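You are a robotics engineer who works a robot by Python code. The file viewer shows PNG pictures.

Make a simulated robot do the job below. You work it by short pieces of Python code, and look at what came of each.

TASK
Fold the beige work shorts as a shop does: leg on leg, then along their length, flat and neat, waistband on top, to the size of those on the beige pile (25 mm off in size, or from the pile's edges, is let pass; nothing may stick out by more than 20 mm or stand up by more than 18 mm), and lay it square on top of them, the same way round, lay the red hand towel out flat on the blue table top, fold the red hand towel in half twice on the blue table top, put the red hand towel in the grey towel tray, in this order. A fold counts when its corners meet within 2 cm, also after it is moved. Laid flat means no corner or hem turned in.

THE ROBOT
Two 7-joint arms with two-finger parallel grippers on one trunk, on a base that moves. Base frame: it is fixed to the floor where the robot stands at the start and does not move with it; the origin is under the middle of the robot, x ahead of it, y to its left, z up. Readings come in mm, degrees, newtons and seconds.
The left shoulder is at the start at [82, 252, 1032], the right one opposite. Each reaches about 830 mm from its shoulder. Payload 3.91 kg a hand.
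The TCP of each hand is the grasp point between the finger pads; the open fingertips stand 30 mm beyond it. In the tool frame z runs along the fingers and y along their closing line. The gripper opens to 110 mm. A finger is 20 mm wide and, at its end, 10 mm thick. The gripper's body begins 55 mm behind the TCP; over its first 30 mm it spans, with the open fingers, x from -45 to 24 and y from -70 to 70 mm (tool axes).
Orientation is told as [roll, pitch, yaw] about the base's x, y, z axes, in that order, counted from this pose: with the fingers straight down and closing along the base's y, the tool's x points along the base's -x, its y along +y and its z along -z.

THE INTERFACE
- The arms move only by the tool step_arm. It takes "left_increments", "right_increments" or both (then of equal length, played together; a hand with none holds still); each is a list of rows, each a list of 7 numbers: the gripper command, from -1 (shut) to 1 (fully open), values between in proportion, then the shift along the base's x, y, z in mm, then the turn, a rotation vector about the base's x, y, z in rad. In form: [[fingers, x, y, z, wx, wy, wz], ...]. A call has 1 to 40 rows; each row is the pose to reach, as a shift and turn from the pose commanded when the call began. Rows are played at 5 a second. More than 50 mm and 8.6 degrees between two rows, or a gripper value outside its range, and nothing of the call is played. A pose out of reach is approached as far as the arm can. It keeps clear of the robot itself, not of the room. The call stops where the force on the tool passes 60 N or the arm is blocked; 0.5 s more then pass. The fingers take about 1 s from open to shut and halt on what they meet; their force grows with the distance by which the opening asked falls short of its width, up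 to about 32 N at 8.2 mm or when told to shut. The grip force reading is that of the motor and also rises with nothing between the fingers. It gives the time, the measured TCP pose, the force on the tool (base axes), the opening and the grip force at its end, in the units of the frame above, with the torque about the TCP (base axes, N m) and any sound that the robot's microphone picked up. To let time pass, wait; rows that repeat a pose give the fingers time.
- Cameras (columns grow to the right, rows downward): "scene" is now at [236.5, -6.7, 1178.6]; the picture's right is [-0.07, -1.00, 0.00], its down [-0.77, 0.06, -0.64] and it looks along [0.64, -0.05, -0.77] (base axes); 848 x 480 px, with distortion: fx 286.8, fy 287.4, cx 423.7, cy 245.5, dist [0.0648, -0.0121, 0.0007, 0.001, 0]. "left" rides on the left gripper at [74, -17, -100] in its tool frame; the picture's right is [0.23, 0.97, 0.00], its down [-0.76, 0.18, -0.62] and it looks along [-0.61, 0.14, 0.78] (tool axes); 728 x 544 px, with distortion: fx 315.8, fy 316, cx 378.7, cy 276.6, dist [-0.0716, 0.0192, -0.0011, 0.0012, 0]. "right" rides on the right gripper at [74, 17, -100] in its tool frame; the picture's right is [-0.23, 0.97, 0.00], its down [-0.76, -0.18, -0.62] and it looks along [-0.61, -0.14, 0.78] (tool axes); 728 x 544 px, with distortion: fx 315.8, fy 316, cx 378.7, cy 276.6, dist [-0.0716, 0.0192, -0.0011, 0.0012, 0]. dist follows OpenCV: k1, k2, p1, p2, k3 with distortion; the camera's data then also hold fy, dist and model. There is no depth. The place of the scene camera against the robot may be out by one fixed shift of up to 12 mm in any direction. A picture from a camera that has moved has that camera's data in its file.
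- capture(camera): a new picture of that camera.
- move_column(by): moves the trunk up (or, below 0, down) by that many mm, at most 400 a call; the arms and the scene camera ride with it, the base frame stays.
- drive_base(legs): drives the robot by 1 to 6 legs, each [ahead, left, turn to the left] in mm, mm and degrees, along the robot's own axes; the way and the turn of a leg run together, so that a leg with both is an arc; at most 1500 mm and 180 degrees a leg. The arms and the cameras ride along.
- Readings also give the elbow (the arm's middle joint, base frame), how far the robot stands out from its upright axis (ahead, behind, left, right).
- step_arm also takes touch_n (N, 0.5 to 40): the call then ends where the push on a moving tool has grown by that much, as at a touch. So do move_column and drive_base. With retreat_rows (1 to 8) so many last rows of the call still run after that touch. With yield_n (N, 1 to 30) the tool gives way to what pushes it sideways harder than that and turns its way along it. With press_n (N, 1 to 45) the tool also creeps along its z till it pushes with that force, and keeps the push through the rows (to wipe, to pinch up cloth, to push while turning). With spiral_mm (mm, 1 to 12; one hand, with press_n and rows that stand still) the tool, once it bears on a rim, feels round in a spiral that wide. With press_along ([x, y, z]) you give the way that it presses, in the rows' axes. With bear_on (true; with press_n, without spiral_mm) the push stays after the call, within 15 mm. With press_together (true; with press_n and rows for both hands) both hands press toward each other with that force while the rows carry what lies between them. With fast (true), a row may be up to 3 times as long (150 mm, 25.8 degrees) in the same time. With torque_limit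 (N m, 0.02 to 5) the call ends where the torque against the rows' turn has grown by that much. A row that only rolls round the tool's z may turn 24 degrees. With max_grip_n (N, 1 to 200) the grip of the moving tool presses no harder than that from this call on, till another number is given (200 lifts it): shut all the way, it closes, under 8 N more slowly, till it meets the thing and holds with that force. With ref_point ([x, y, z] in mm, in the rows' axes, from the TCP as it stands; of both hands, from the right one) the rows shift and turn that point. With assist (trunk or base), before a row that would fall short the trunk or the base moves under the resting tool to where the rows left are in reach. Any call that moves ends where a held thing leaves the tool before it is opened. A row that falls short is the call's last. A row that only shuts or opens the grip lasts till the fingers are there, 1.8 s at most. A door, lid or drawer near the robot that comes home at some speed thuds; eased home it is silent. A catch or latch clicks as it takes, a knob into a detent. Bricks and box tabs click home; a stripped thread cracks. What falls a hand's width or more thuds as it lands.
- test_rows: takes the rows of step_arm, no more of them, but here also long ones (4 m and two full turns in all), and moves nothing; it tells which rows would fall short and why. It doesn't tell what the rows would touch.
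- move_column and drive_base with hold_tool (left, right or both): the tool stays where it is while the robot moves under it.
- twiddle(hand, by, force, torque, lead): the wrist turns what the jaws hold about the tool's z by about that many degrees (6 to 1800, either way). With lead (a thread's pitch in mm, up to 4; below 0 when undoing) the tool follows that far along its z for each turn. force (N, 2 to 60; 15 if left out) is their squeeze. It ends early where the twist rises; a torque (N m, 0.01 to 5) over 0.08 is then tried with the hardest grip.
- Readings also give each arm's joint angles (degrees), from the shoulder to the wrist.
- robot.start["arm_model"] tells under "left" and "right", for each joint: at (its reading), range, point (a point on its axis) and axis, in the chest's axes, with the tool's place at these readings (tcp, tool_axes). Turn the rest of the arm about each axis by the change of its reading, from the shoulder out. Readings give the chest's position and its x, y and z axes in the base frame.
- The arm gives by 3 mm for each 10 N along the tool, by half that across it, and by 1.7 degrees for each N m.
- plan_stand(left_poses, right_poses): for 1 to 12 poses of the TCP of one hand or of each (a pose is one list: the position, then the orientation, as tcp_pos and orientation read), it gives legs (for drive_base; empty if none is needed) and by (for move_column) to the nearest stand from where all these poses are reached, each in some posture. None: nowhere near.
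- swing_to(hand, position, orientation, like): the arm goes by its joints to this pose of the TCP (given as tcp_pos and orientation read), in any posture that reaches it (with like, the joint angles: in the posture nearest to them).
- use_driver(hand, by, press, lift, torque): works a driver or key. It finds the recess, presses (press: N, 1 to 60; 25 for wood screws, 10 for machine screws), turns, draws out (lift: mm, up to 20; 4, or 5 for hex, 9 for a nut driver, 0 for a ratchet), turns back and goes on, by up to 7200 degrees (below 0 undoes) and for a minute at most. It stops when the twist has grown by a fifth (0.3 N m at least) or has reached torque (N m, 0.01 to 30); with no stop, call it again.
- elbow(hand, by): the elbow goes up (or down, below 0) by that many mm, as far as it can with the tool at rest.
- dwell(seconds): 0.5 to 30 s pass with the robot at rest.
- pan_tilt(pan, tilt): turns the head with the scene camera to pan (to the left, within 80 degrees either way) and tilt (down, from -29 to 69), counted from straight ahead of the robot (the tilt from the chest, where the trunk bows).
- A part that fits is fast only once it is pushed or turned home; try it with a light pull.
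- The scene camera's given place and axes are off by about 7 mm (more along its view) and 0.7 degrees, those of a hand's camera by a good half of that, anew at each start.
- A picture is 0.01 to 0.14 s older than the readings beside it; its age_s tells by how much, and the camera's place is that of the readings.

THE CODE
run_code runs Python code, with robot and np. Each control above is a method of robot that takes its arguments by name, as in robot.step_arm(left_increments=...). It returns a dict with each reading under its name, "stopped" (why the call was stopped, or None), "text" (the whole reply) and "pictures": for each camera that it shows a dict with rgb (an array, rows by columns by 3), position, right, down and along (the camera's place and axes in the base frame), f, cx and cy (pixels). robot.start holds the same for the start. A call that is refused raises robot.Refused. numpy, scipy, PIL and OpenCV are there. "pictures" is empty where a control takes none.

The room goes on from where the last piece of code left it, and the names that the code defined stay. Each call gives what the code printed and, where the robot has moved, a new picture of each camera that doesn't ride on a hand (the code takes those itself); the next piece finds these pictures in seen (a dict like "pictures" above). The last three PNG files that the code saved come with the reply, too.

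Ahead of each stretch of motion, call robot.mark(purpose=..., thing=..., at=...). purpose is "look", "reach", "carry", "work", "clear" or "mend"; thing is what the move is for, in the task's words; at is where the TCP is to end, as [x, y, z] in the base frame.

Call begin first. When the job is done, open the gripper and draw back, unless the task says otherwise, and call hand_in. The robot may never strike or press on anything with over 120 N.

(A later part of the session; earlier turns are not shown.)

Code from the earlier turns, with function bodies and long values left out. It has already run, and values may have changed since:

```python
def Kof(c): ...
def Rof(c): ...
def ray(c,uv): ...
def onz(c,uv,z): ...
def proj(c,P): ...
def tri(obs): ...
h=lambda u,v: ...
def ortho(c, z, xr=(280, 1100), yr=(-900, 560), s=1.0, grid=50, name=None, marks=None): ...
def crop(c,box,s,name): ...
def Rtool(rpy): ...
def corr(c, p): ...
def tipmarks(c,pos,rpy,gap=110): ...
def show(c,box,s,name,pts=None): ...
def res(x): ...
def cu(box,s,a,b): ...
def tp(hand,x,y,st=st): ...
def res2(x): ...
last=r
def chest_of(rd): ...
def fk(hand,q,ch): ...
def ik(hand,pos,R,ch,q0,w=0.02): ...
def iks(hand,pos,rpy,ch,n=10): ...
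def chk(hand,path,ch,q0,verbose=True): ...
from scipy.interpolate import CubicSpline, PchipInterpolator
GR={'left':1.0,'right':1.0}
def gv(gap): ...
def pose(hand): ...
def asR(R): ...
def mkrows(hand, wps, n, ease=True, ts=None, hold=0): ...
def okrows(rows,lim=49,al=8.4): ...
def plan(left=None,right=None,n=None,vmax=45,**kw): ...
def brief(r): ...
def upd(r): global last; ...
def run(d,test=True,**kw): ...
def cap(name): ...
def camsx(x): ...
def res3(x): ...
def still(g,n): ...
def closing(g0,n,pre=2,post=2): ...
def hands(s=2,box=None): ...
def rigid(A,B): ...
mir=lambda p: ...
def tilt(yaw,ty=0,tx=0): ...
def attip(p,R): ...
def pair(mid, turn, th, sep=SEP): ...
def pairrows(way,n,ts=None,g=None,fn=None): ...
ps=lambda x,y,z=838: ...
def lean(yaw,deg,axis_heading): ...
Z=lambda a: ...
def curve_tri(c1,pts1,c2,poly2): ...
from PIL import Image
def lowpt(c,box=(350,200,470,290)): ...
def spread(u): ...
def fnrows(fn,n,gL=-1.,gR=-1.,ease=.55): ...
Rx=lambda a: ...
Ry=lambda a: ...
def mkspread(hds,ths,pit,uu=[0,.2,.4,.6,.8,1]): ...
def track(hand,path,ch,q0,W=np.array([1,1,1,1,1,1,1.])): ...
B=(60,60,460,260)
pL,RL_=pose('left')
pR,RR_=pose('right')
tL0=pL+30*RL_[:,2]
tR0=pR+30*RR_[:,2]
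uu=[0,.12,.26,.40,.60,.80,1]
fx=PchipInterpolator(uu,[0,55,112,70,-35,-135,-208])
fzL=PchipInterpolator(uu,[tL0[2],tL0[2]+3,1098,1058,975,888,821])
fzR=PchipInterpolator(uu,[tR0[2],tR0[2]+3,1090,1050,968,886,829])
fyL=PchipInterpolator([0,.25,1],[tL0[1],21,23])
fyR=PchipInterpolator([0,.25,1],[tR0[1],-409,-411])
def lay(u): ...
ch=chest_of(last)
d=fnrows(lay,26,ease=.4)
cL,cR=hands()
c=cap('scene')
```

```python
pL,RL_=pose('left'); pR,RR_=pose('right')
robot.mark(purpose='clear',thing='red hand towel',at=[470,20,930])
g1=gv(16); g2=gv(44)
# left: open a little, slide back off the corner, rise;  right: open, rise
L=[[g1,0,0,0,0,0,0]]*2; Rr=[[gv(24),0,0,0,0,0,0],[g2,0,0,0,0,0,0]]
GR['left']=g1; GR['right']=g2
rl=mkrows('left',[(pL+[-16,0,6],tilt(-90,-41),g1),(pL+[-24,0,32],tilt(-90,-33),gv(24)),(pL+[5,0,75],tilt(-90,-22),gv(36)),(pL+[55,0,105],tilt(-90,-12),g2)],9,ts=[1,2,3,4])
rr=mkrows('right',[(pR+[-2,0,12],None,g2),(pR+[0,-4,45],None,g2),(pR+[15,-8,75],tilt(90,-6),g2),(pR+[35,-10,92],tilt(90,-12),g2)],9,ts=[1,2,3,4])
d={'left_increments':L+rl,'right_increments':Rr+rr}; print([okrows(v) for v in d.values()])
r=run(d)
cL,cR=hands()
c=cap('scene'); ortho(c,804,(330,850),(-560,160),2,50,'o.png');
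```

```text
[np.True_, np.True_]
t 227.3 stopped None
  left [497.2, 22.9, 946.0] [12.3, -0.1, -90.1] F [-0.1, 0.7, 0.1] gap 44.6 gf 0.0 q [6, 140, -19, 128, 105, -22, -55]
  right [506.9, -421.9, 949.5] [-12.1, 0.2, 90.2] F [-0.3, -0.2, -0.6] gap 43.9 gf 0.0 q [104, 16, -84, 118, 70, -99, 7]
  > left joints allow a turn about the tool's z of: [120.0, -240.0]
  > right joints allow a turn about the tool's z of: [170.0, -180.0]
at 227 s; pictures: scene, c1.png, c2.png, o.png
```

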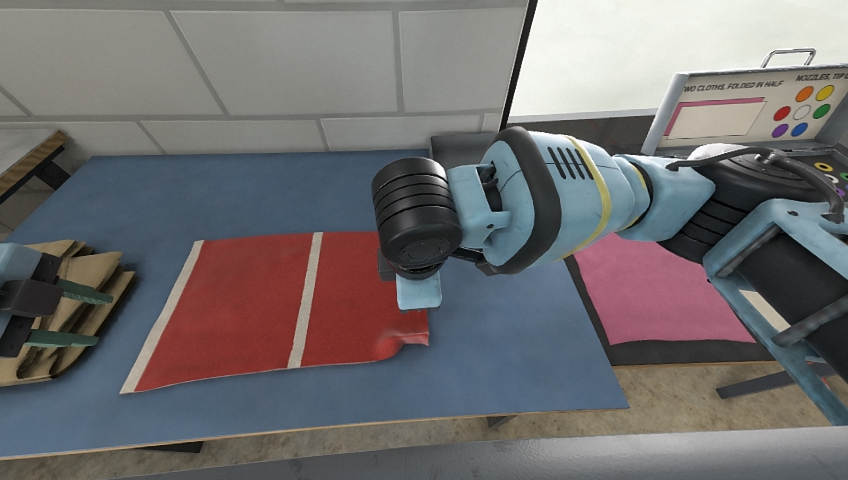

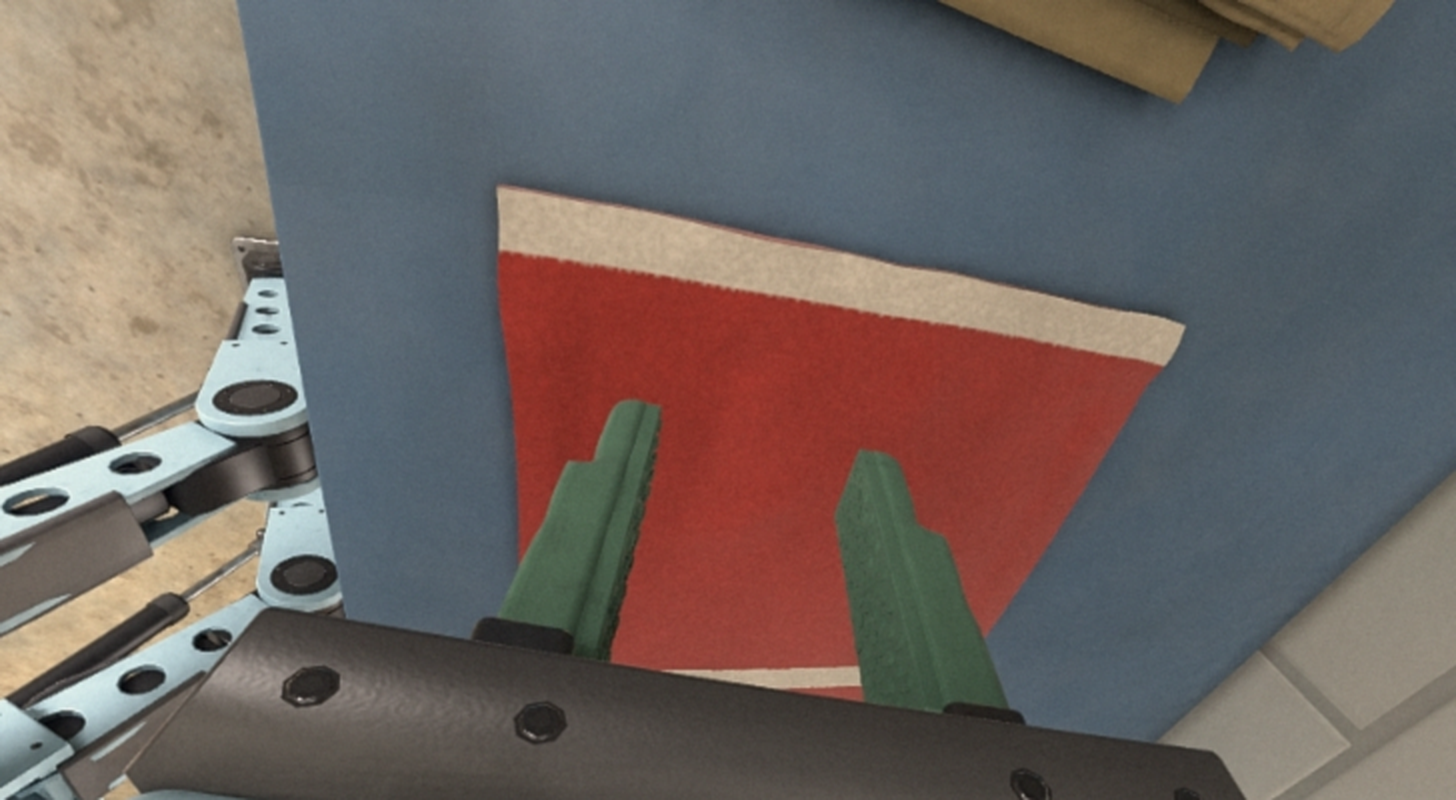

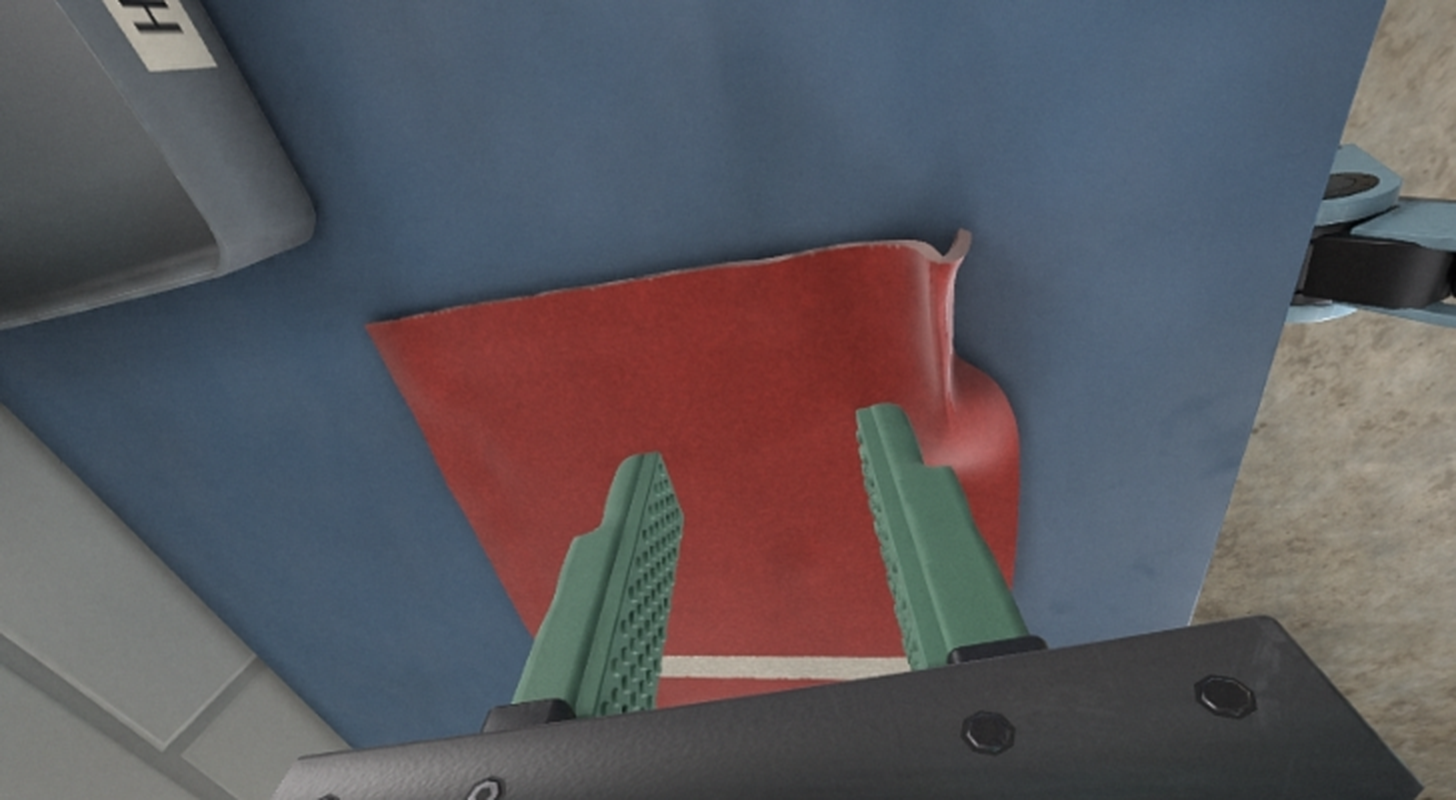

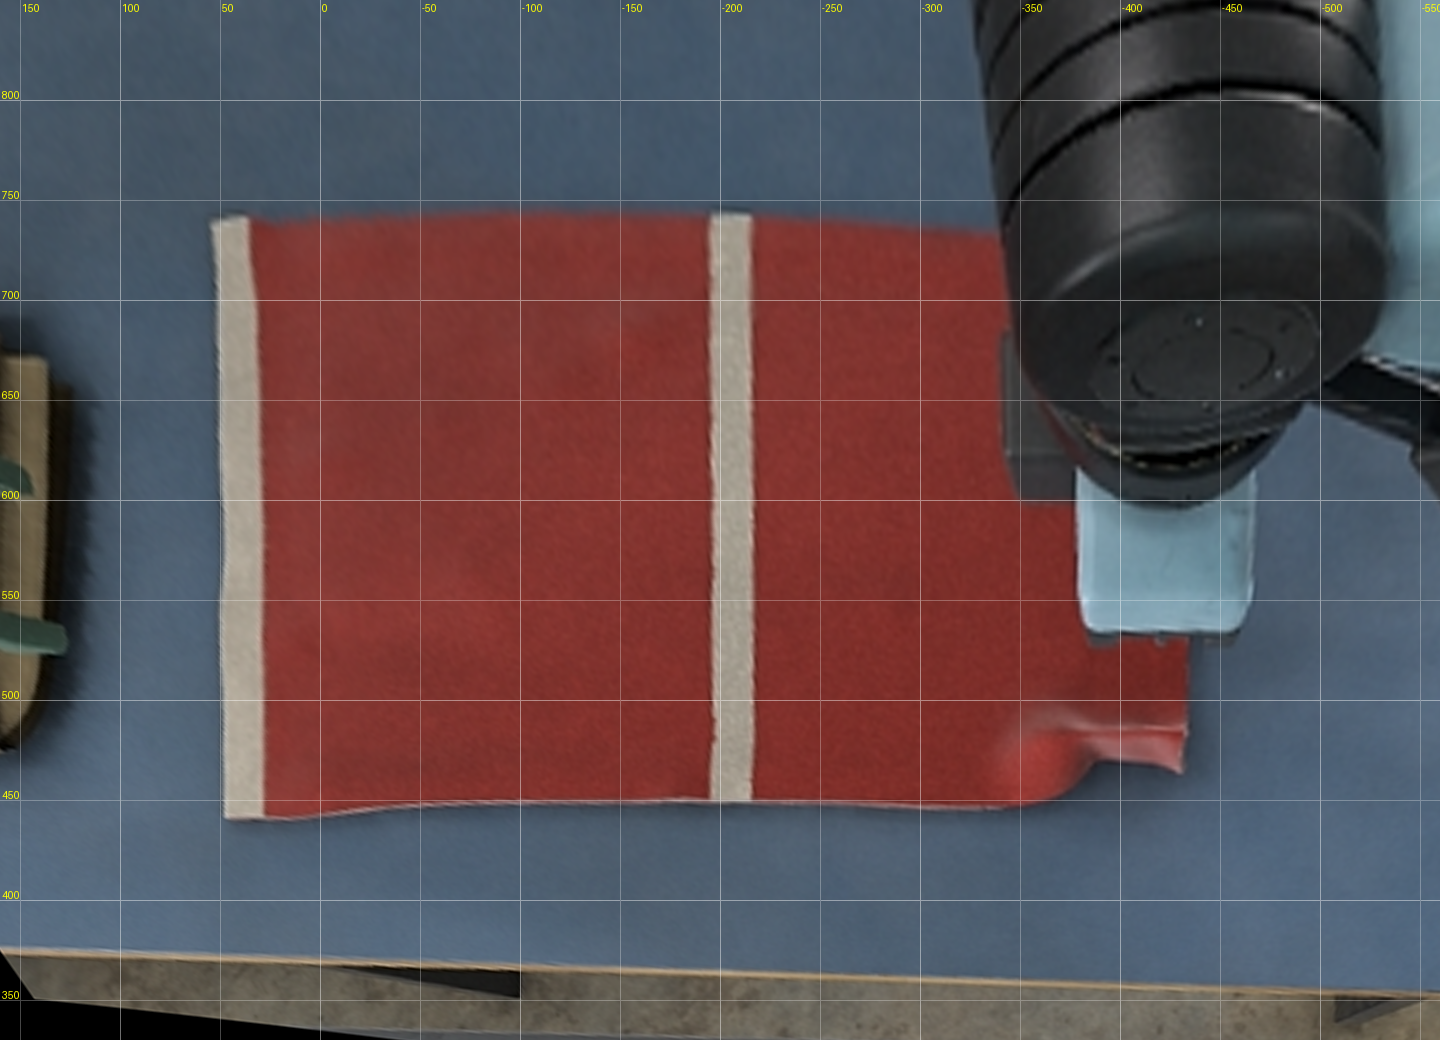

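```python
show(cR,(430,100,530,250),7,'c2.png'); show(c,(360,300,450,375),12,'s.png')
def ony(c,uv,y):
    o,dv=ray(c,uv); return o+dv*(y-o[1])/dv[1]
print('corner',onz(cR,h(966,231),802), onz(c,(429,345),802))
print('far corner',onz(cR,h(366,324),804))
for p in [(800,254),(860,244),(900,242),(920,244),(935,252),(945,261),(955,255),(962,243),(966,231)]: print(p,ony(cR,h(*p),-435))
```

```text
corner [ 463.6 -437.1  802. ] [ 464.3 -432.7  802. ]
far corner [ 723.1 -447.2  804. ]
(800, 254) [ 524.5 -435.   785.3]
(860, 244) [ 501.1 -435.   786.5]
(900, 242) [ 486.1 -435.   793.5]
(920, 244) [ 479.  -435.   800.7]
(935, 252) [ 474.1 -435.   813.6]
(945, 261) [ 471.1 -435.   825.5]
(955, 255) [ 467.9 -435.   820.7]
(962, 243) [ 465.2 -435.   808.1]
(966, 231) [ 463.3 -435.   793.6]
at 227 s; pictures: c2.png, s.png
```

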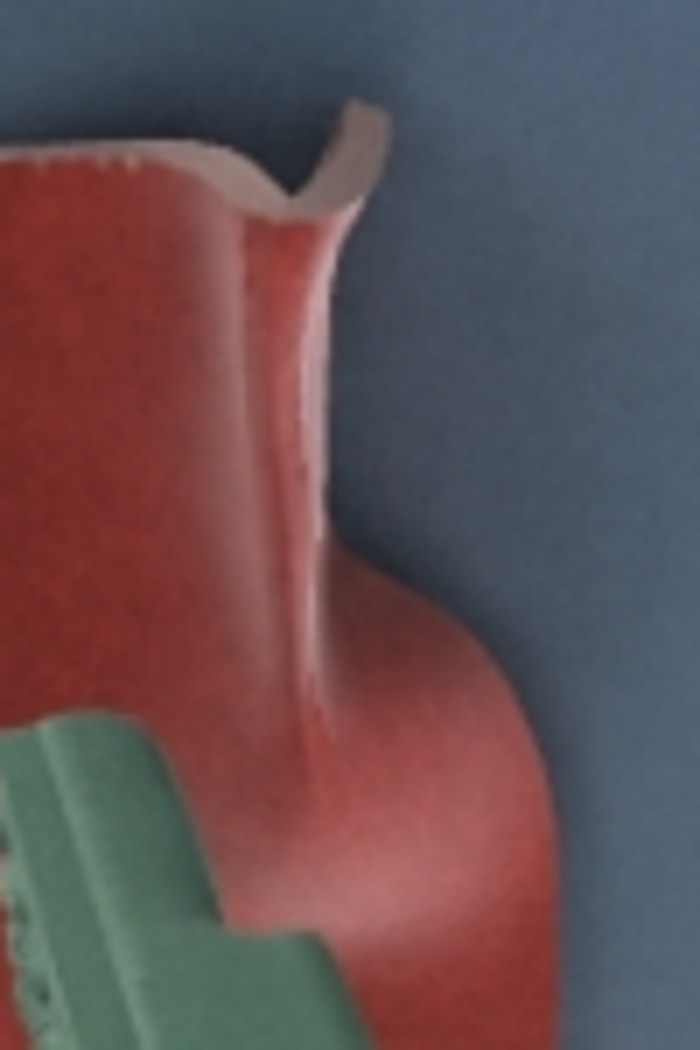

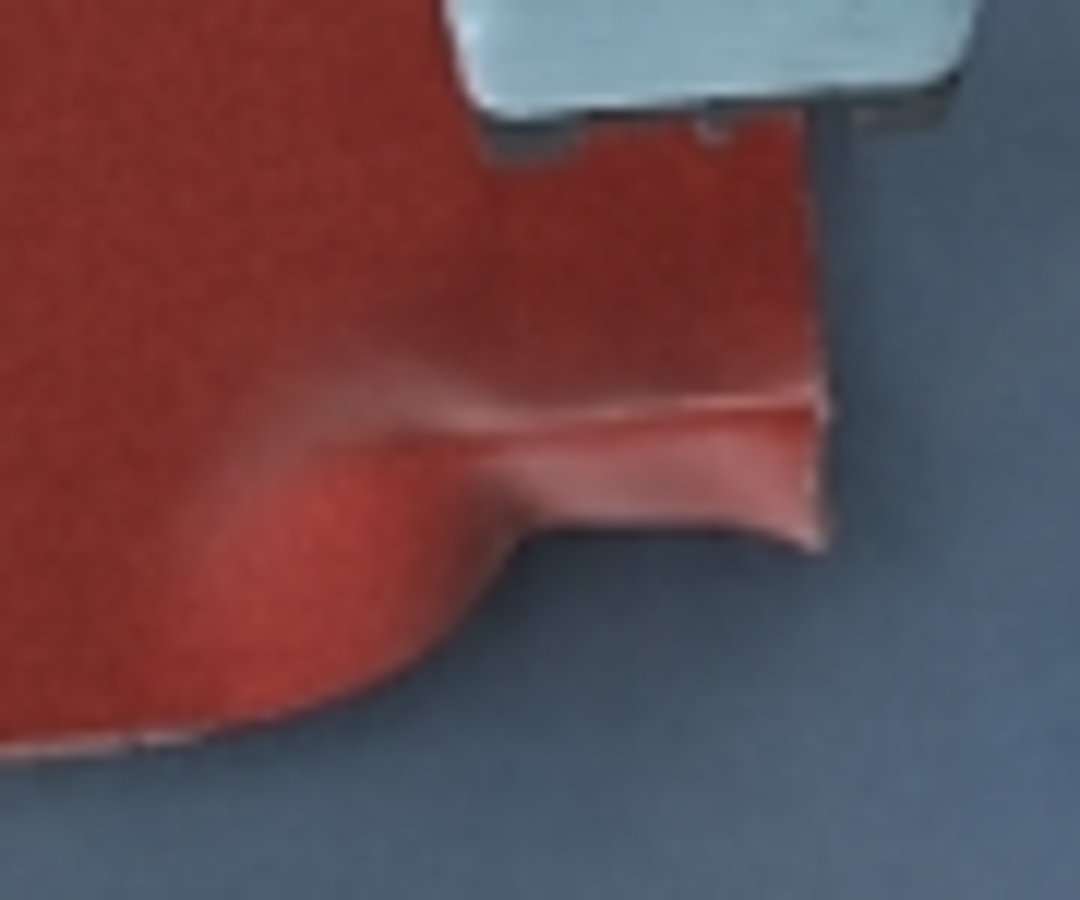

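```python
Bs=(360,300,450,375); Br=(430,100,530,250)
poly=[cu(Br,7,*p) for p in [(330,540),(380,575),(440,600),(490,655),(530,730),(555,830),(558,950),(555,1040)]]
poly2=[(u*2+.5,v*2+.5) for u,v in poly]
pts=[cu(Bs,12,*p) for p in [(525,530),(480,590),(430,645),(350,690),(250,722),(100,745)]]
o=curve_tri(c,[(u*2+.5,v*2+.5) for u,v in pts],cR,poly2)
print('ridge')
poly=[cu(Br,7,*p) for p in [(290,218),(290,350),(298,500),(310,680),(318,800)]]
pts=[cu(Bs,12,*p) for p in [(820,412),(700,420),(560,437),(460,445),(400,445)]]
o=curve_tri(c,[(u*2+.5,v*2+.5) for u,v in pts],cR,[(u*2+.5,v*2+.5) for u,v in poly])
print(c['position'],cR['position'])
```

```text
(807.0833333333334, 687.9166666666666) (array([ 452.6, -390.2,  854.2]), 0.1)
(799.5833333333334, 697.9166666666666) (array([ 451.3, -383. ,  836.3]), 0.1)
(791.25, 707.0833333333334) (array([ 449.9, -375. ,  820. ]), 0.1)
(777.9166666666666, 714.5833333333334) (array([ 447.3, -363.2,  812.6]), 0.0)
(761.25, 719.9166666666666) (array([ 446. , -348.7,  806.9]), 0.1)
(736.25, 723.75) (array([ 445.5, -327.7,  805.3]), 0.0)
ridge
(856.25, 668.25) (array([ 472.3, -431.3,  833.3]), 0.1)
(836.25, 669.5833333333334) (array([ 472.6, -414.3,  833.8]), 0.0)
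(812.9166666666666, 672.4166666666666) (array([ 472.5, -394.7,  832.3]), 0.1)
(796.25, 673.75) (array([ 472.3, -380.8,  833.1]), 0.1)
(786.25, 673.75) (array([ 474. , -373.2,  825.2]), 2.4)
[ 296.4 -409.1 1310. ] [ 472.5 -496.3 1040.6]
at 227 s; pictures: none, as the robot has not moved
```

```python
robot.mark(purpose='work',thing='red hand towel (smooth the pleat at its corner)',at=[456,-367,840])
g=gv(5)
d=plan(right=[([478,-385,905],tilt(90,-4),gv(20)),([461,-365,868],tilt(90,0),g)],n=7)
r=run(d)
d=plan(right=[([455,-368,835],tilt(90,0),g)],n=4,ease=False)
r=run(d,touch_n=5)
cL,cR=hands(); show(cR,(300,100,500,300),5,'c2.png')
```

```text
t 229.5 stopped None
  left [496.9, 23.4, 945.7] [12.3, -0.1, -90.0] F [-0.2, 0.7, -0.1] gap 44.6 gf 0.1 q [6, 140, -19, 128, 105, -21, -55]
  right [460.7, -364.2, 868.0] [0.2, -0.1, 90.1] F [0.0, -0.2, -0.5] gap 5.6 gf 0.1 q [94, 7, -88, 107, 70, -95, 8]
  > right joints allow a turn about the tool's z of: [170.0, -180.0]
t 231.6 stopped None
  left [496.8, 23.4, 945.6] [12.3, -0.1, -90.0] F [-0.3, 0.6, 0.0] gap 44.6 gf 0.1 q [6, 140, -19, 128, 105, -21, -55]
  right [455.1, -368.6, 836.2] [-0.3, -0.1, 90.0] F [0.3, -0.2, 2.9] gap 4.5 gf 1.4 q [91, 8, -91, 107, 66, -92, 8]
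  > right joints allow a turn about the tool's z of: [180.0, -180.0]
at 232 s; pictures: scene, c1.png, c2.png
```

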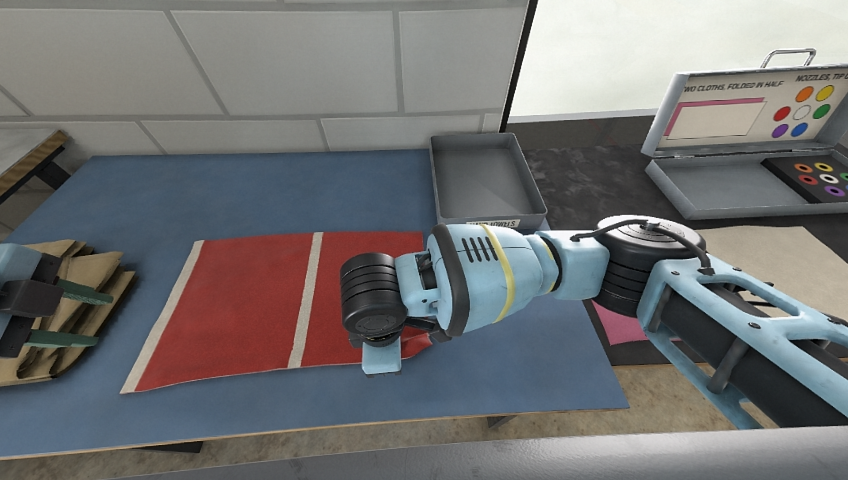

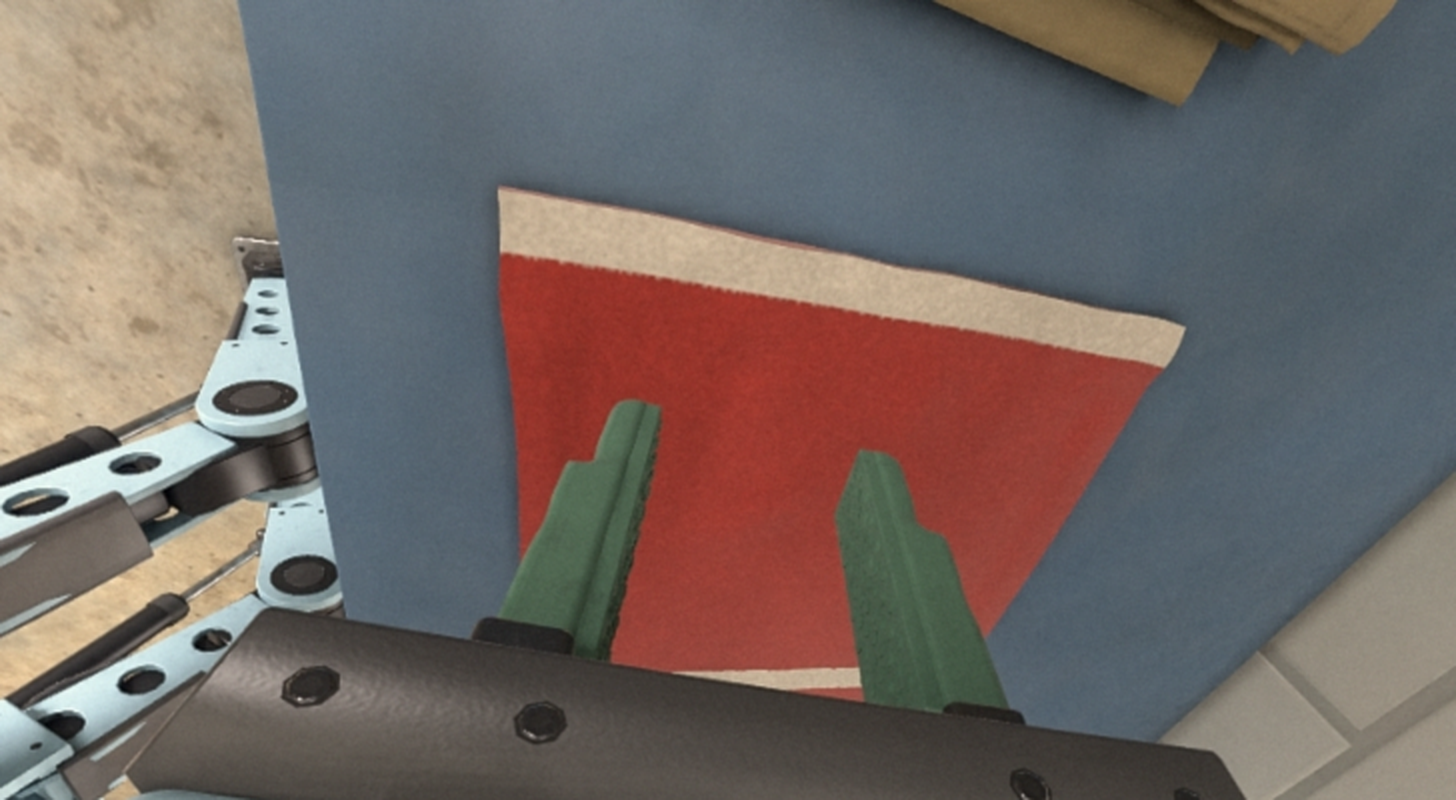

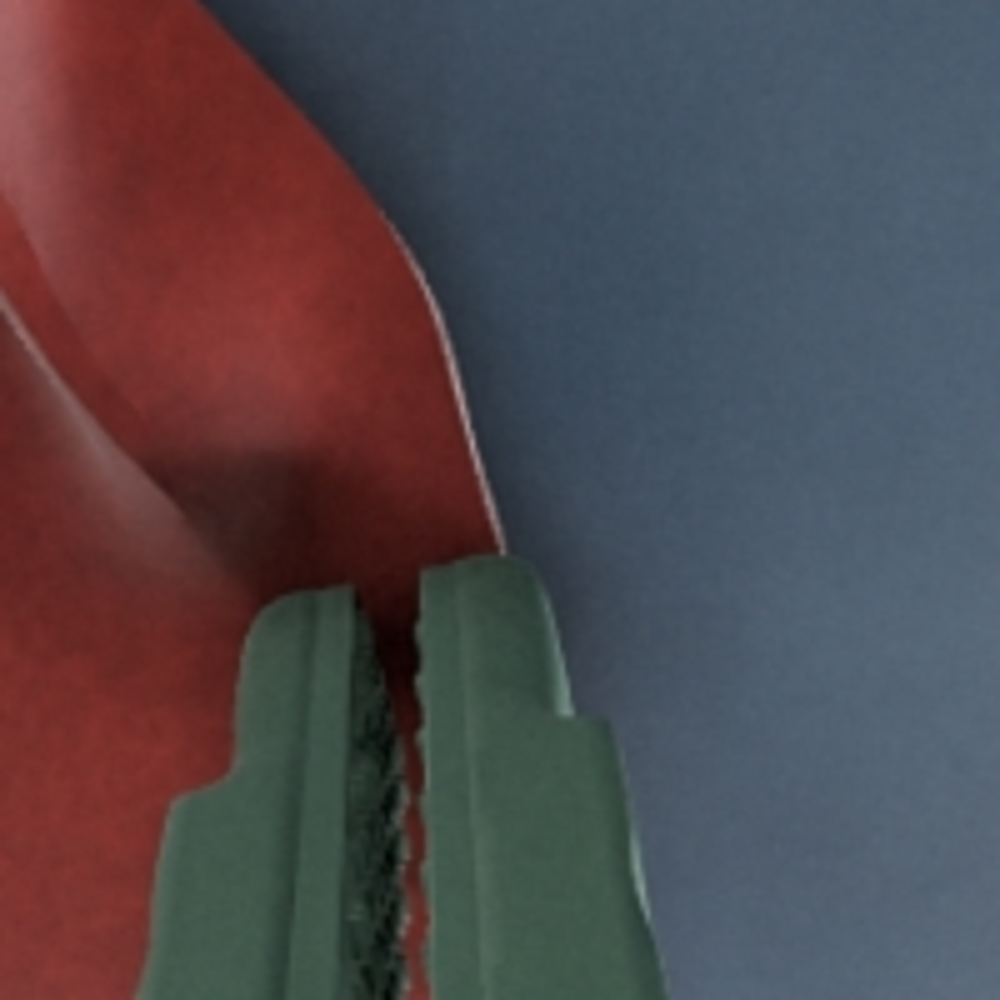

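```python
Image.fromarray(cR['rgb']).crop((130,0,530,300)).resize((1400,1050),Image.LANCZOS).save('c2.png')
ortho(cR,804,(400,560),(-480,-330),6,10,'o.png');
c=cap('scene'); show(c,(360,300,450,375),10,'s.png')
```

```text
at 232 s; pictures: c2.png, o.png, s.png
```

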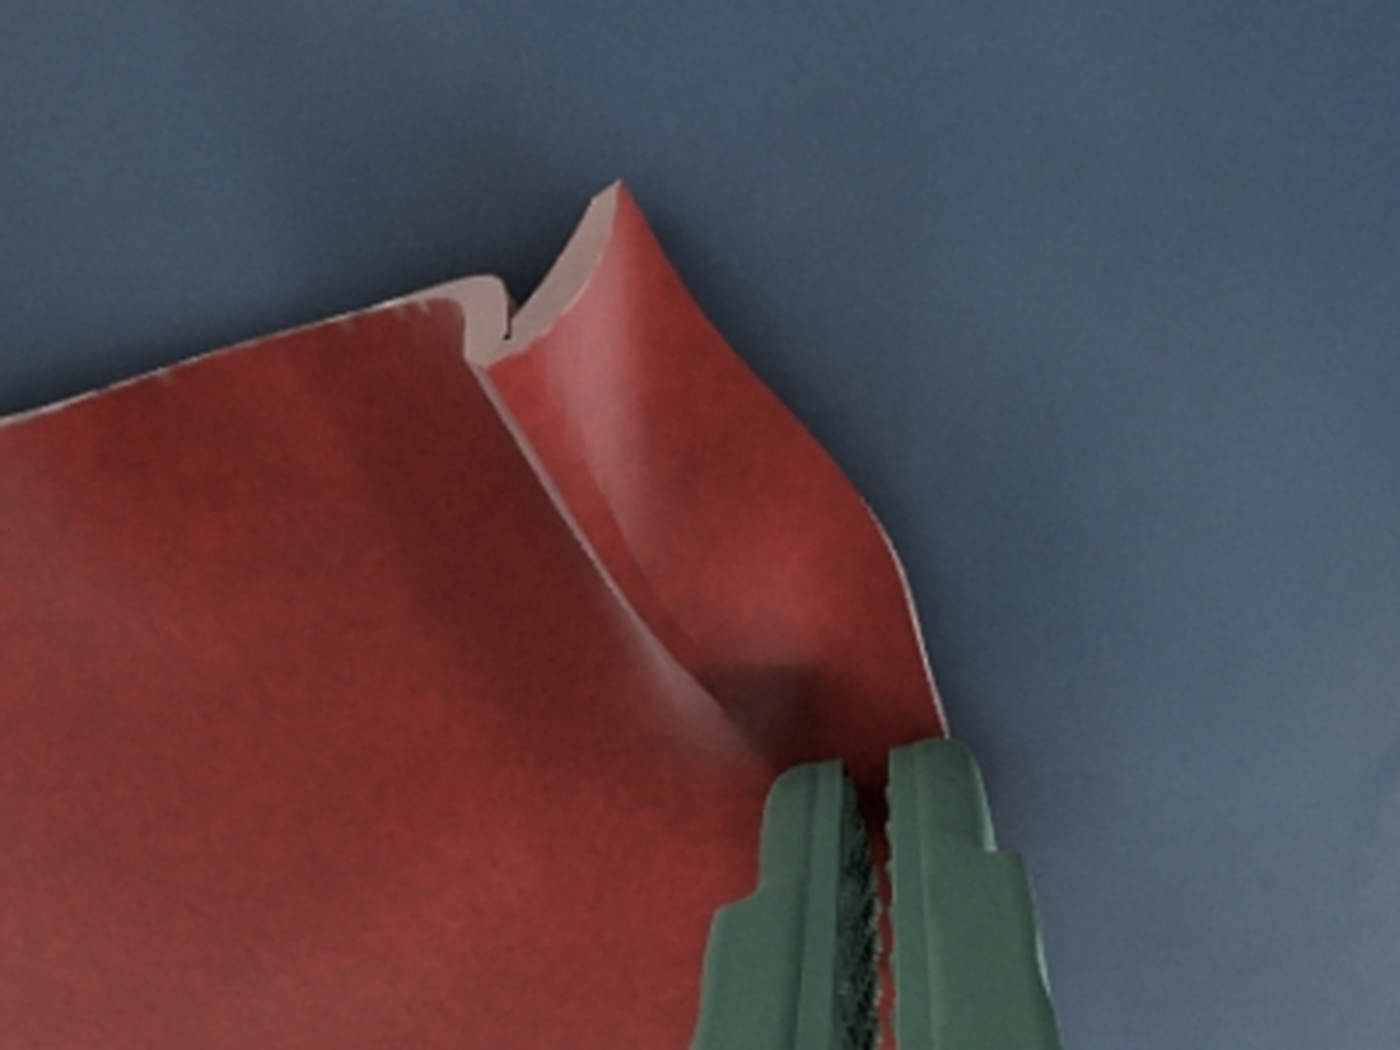

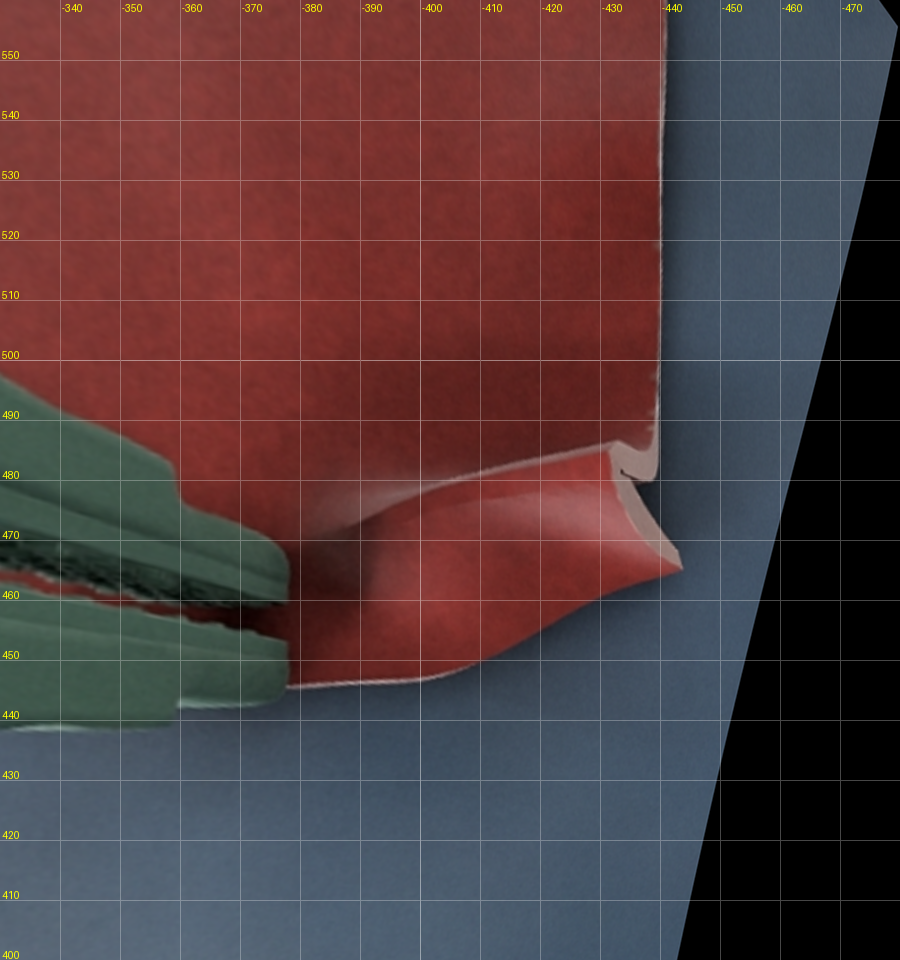

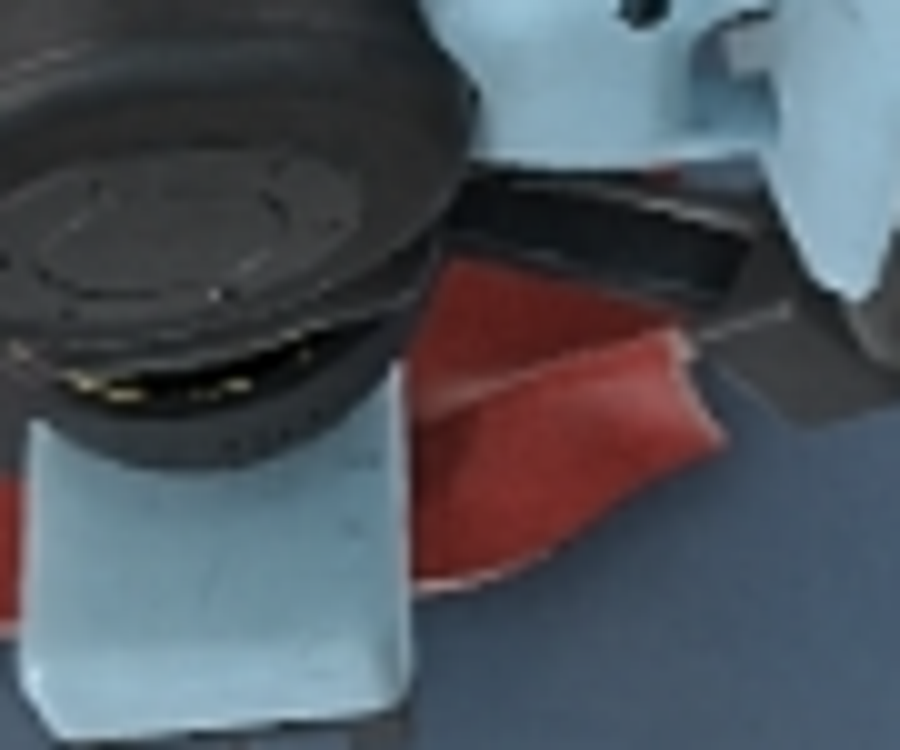

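```python
d=plan(right=[([455,-372,858],tilt(90,0),gv(8)),([462,-390,869],tilt(90,0),gv(18)),([475,-411,867],tilt(90,0),gv(27))],n=6)
r=run(d)
cR=cap('right'); Image.fromarray(cR['rgb']).crop((230,60,530,330)).resize((1200,1080),Image.LANCZOS).save('c2.png')
ortho(cR,812,(400,560),(-480,-330),6,10,'o.png');
```

```text
t 233.3 stopped None
  left [496.9, 23.4, 945.7] [12.3, -0.1, -90.0] F [-0.3, 0.6, -0.3] gap 44.6 gf 0.0 q [6, 140, -19, 128, 105, -21, -55]
  right [475.1, -411.4, 865.7] [0.3, 0.0, 89.8] F [-0.2, -0.1, -0.6] gap 26.8 gf 0.0 q [94, 15, -88, 112, 71, -94, 5]
  > right joints allow a turn about the tool's z of: [180.0, -180.0]
at 233 s; pictures: scene, c2.png, o.png
```

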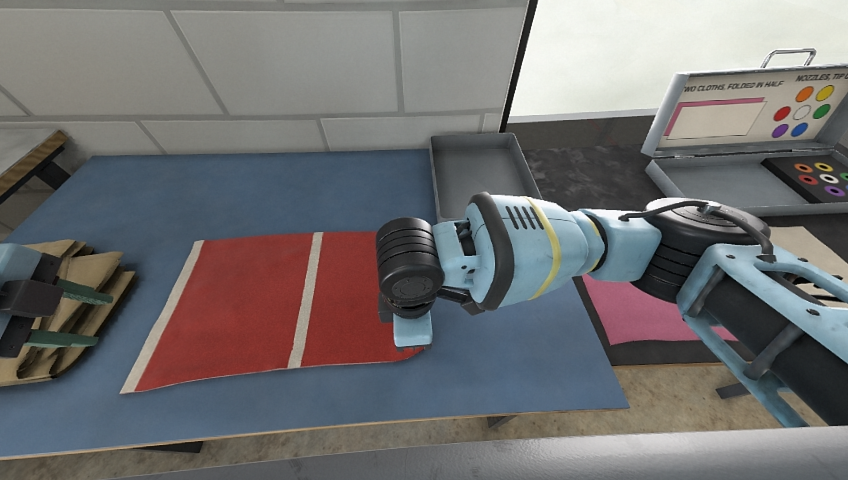

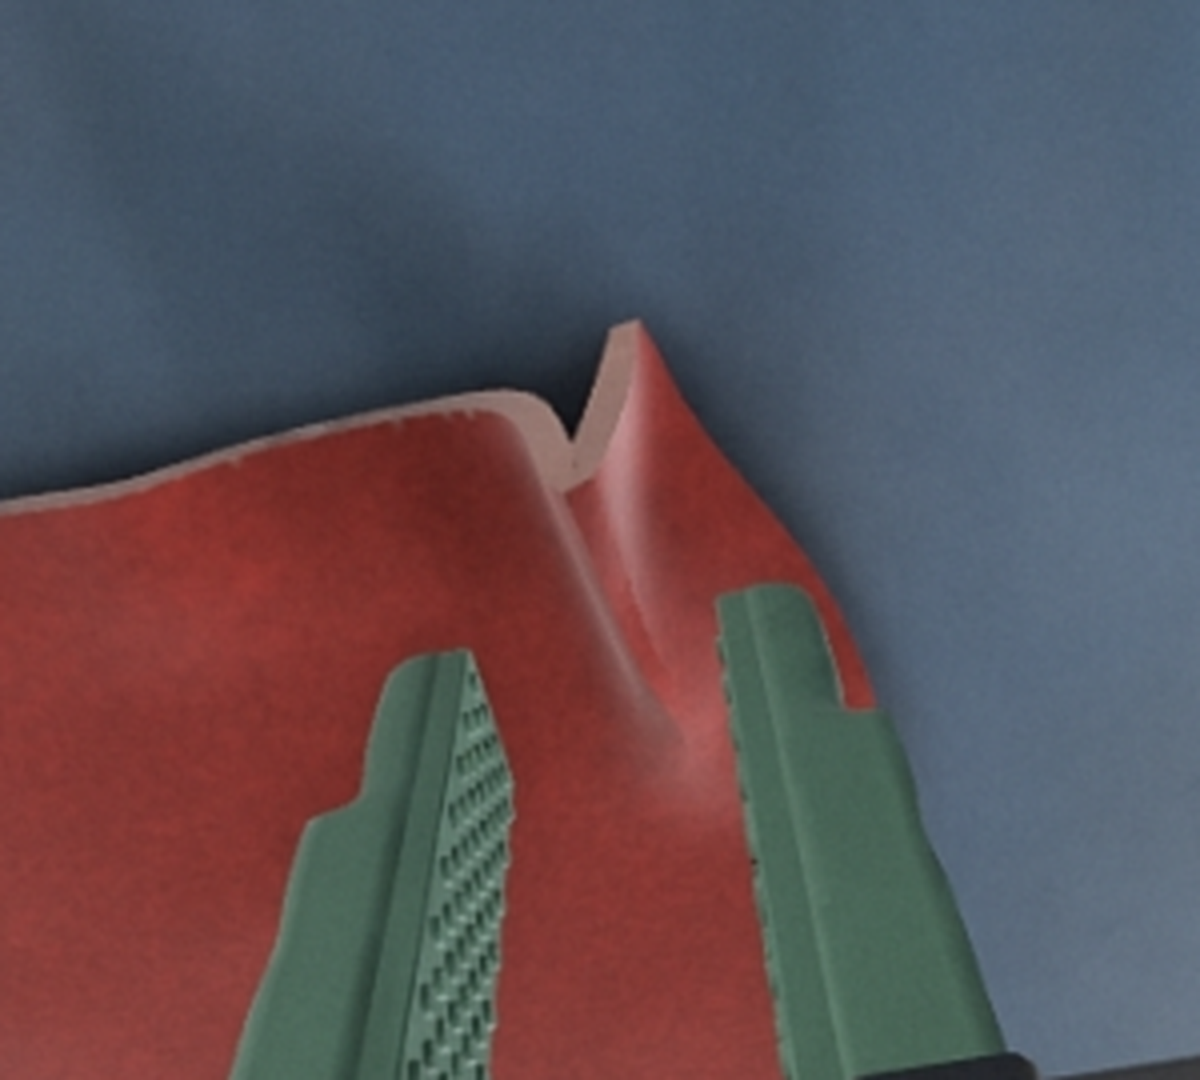

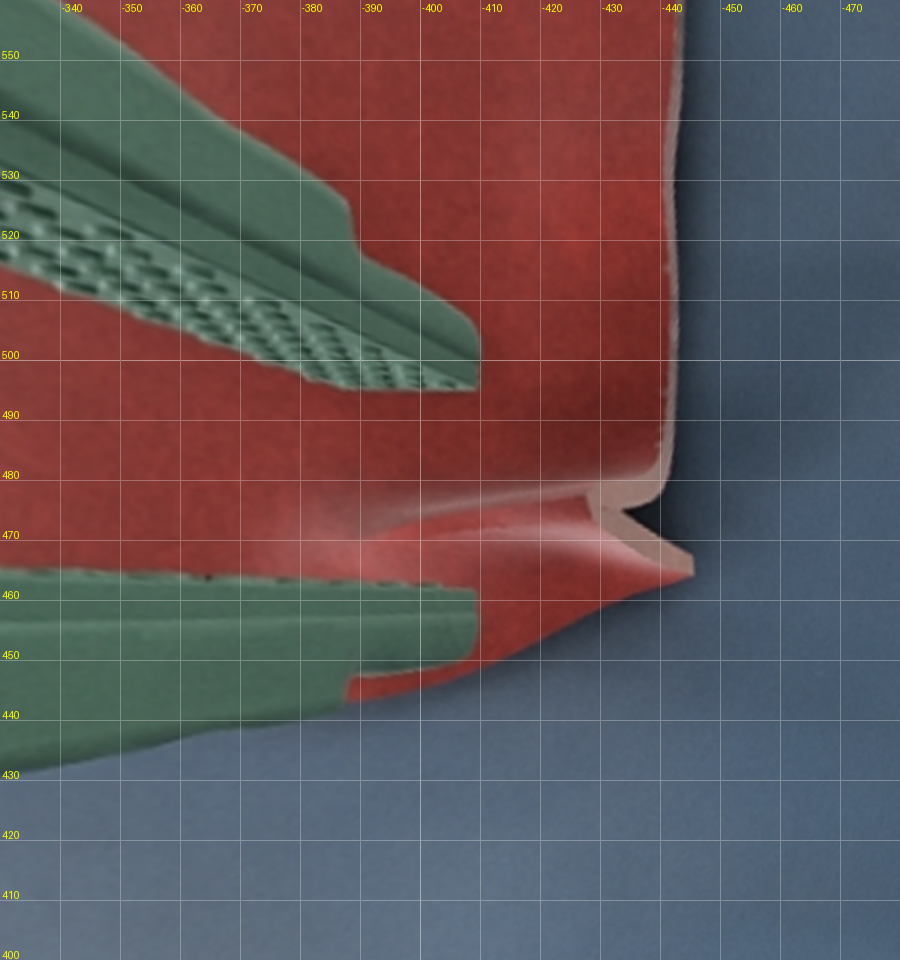

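```python
d=plan(right=[([477,-413,836],tilt(90,0),gv(27))],n=4)
r=run(d)
rows=[[gv(27),0,0,0,0,0,0]]+[[gv(27+26*k/6),-12.5*k/6,0,0,0,0,0] for k in range(1,7)]
r=run({'right_increments':rows},test=False,press_n=4)
cR=cap('right'); Image.fromarray(cR['rgb']).crop((230,60,530,330)).resize((1200,1080),Image.LANCZOS).save('c2.png')
ortho(cR,805,(400,560),(-480,-330),6,10,'o.png');
```

```text
t 234.5 stopped None
  left [496.9, 23.4, 945.8] [12.3, -0.1, -90.0] F [-0.4, 0.6, -0.2] gap 44.6 gf 0.1 q [6, 140, -19, 128, 105, -21, -55]
  right [476.9, -411.8, 836.9] [-0.2, 0.1, 90.3] F [0.5, 0.0, 1.8] gap 26.8 gf 0.1 q [92, 15, -91, 110, 67, -91, 3]
  > right joints allow a turn about the tool's z of: [180.0, -180.0]
t 236.2 stopped None
  left [496.7, 23.6, 945.8] [12.3, -0.1, -90.0] F [-0.3, 0.7, -0.1] gap 44.6 gf 0.1 q [6, 140, -19, 128, 105, -21, -55]
  right [464.7, -412.4, 836.4] [-0.1, 0.2, 90.0] F [1.6, 0.4, 3.1] gap 52.7 gf 0.0 q [92, 16, -91, 112, 66, -92, 5]
  > right joints allow a turn about the tool's z of: [180.0, -180.0]
at 236 s; pictures: scene, c2.png, o.png
```

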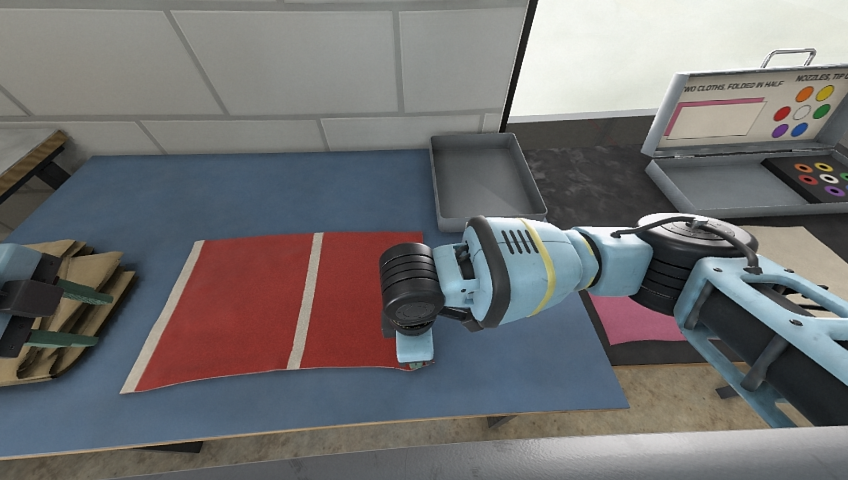

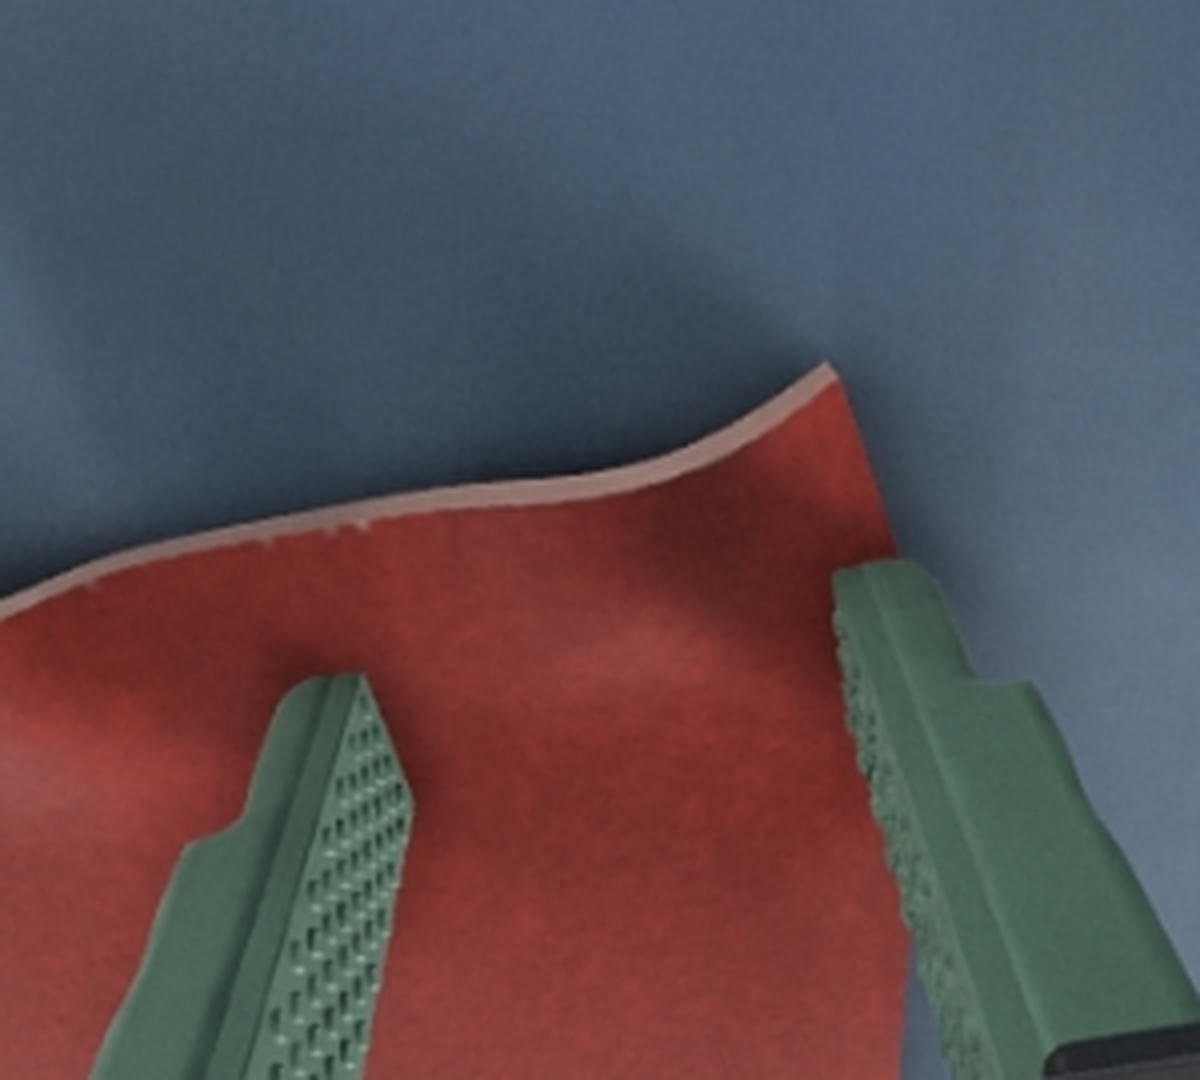

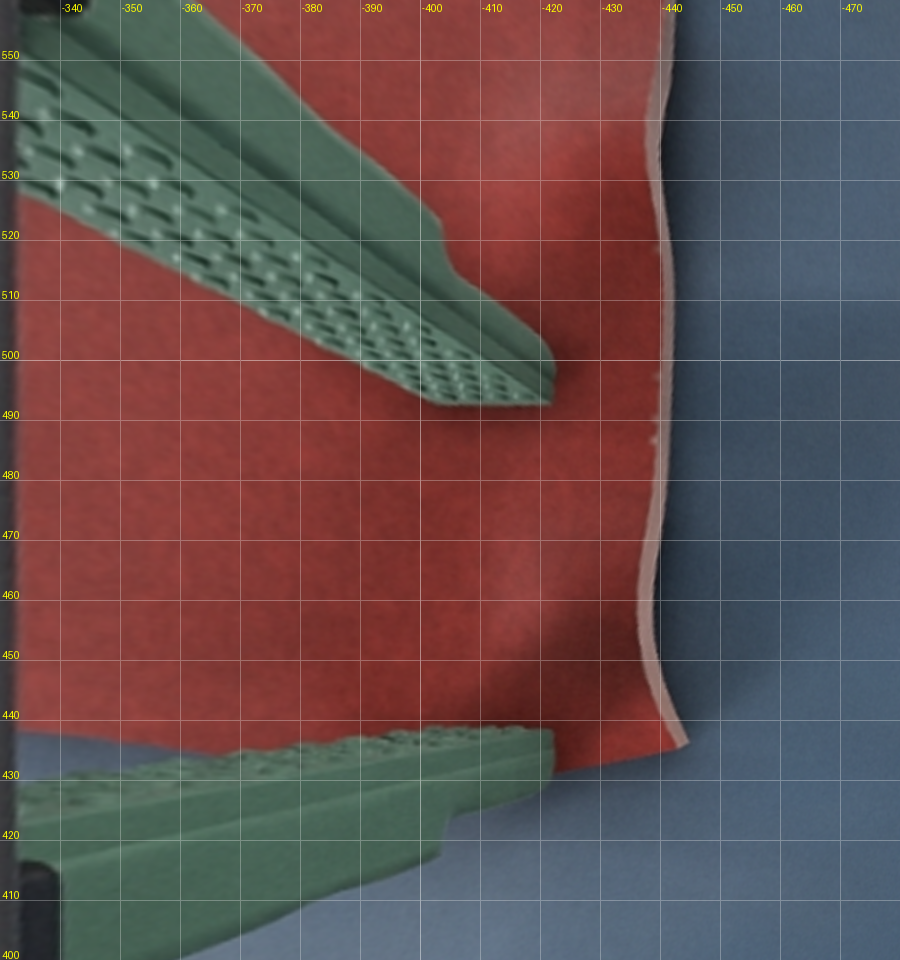

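```python
robot.mark(purpose='reach',thing='red hand towel (middle of its short edges, for the first fold)',at=[590,22,836])
pR,RR_=pose('right'); pL,RL_=pose('left')
d=plan(left=[([545,24,945],tilt(-90,-6),gv(45)),([590,24,925],tilt(-90,0),gv(45))],right=[(pR+[2,0,32],None,gv(52)),([510,-415,912],tilt(90,0),gv(48)),([578,-416,927],tilt(90,0),gv(45))],n=9)
r=run(d)
cL,cR=hands()
c=cap('scene'); ortho(c,804,(380,800),(-500,110),2.4,50,'o.png');
```

```text
t 238.5 stopped None
  left [590.6, 23.6, 925.1] [-0.2, 0.2, -90.0] F [-0.6, 0.8, 0.0] gap 44.6 gf 0.0 q [-18, 134, 9, 101, 122, -48, -70]
  right [577.8, -416.5, 925.7] [-0.1, 0.0, 90.0] F [-0.2, -0.2, -0.4] gap 46.8 gf 0.0 q [102, 14, -81, 94, 78, -96, -12]
  > left joints allow a turn about the tool's z of: [110.0, -250.0]
  > right joints allow a turn about the tool's z of: [190.0, -160.0]
at 238 s; pictures: scene, c1.png, c2.png, o.png
```

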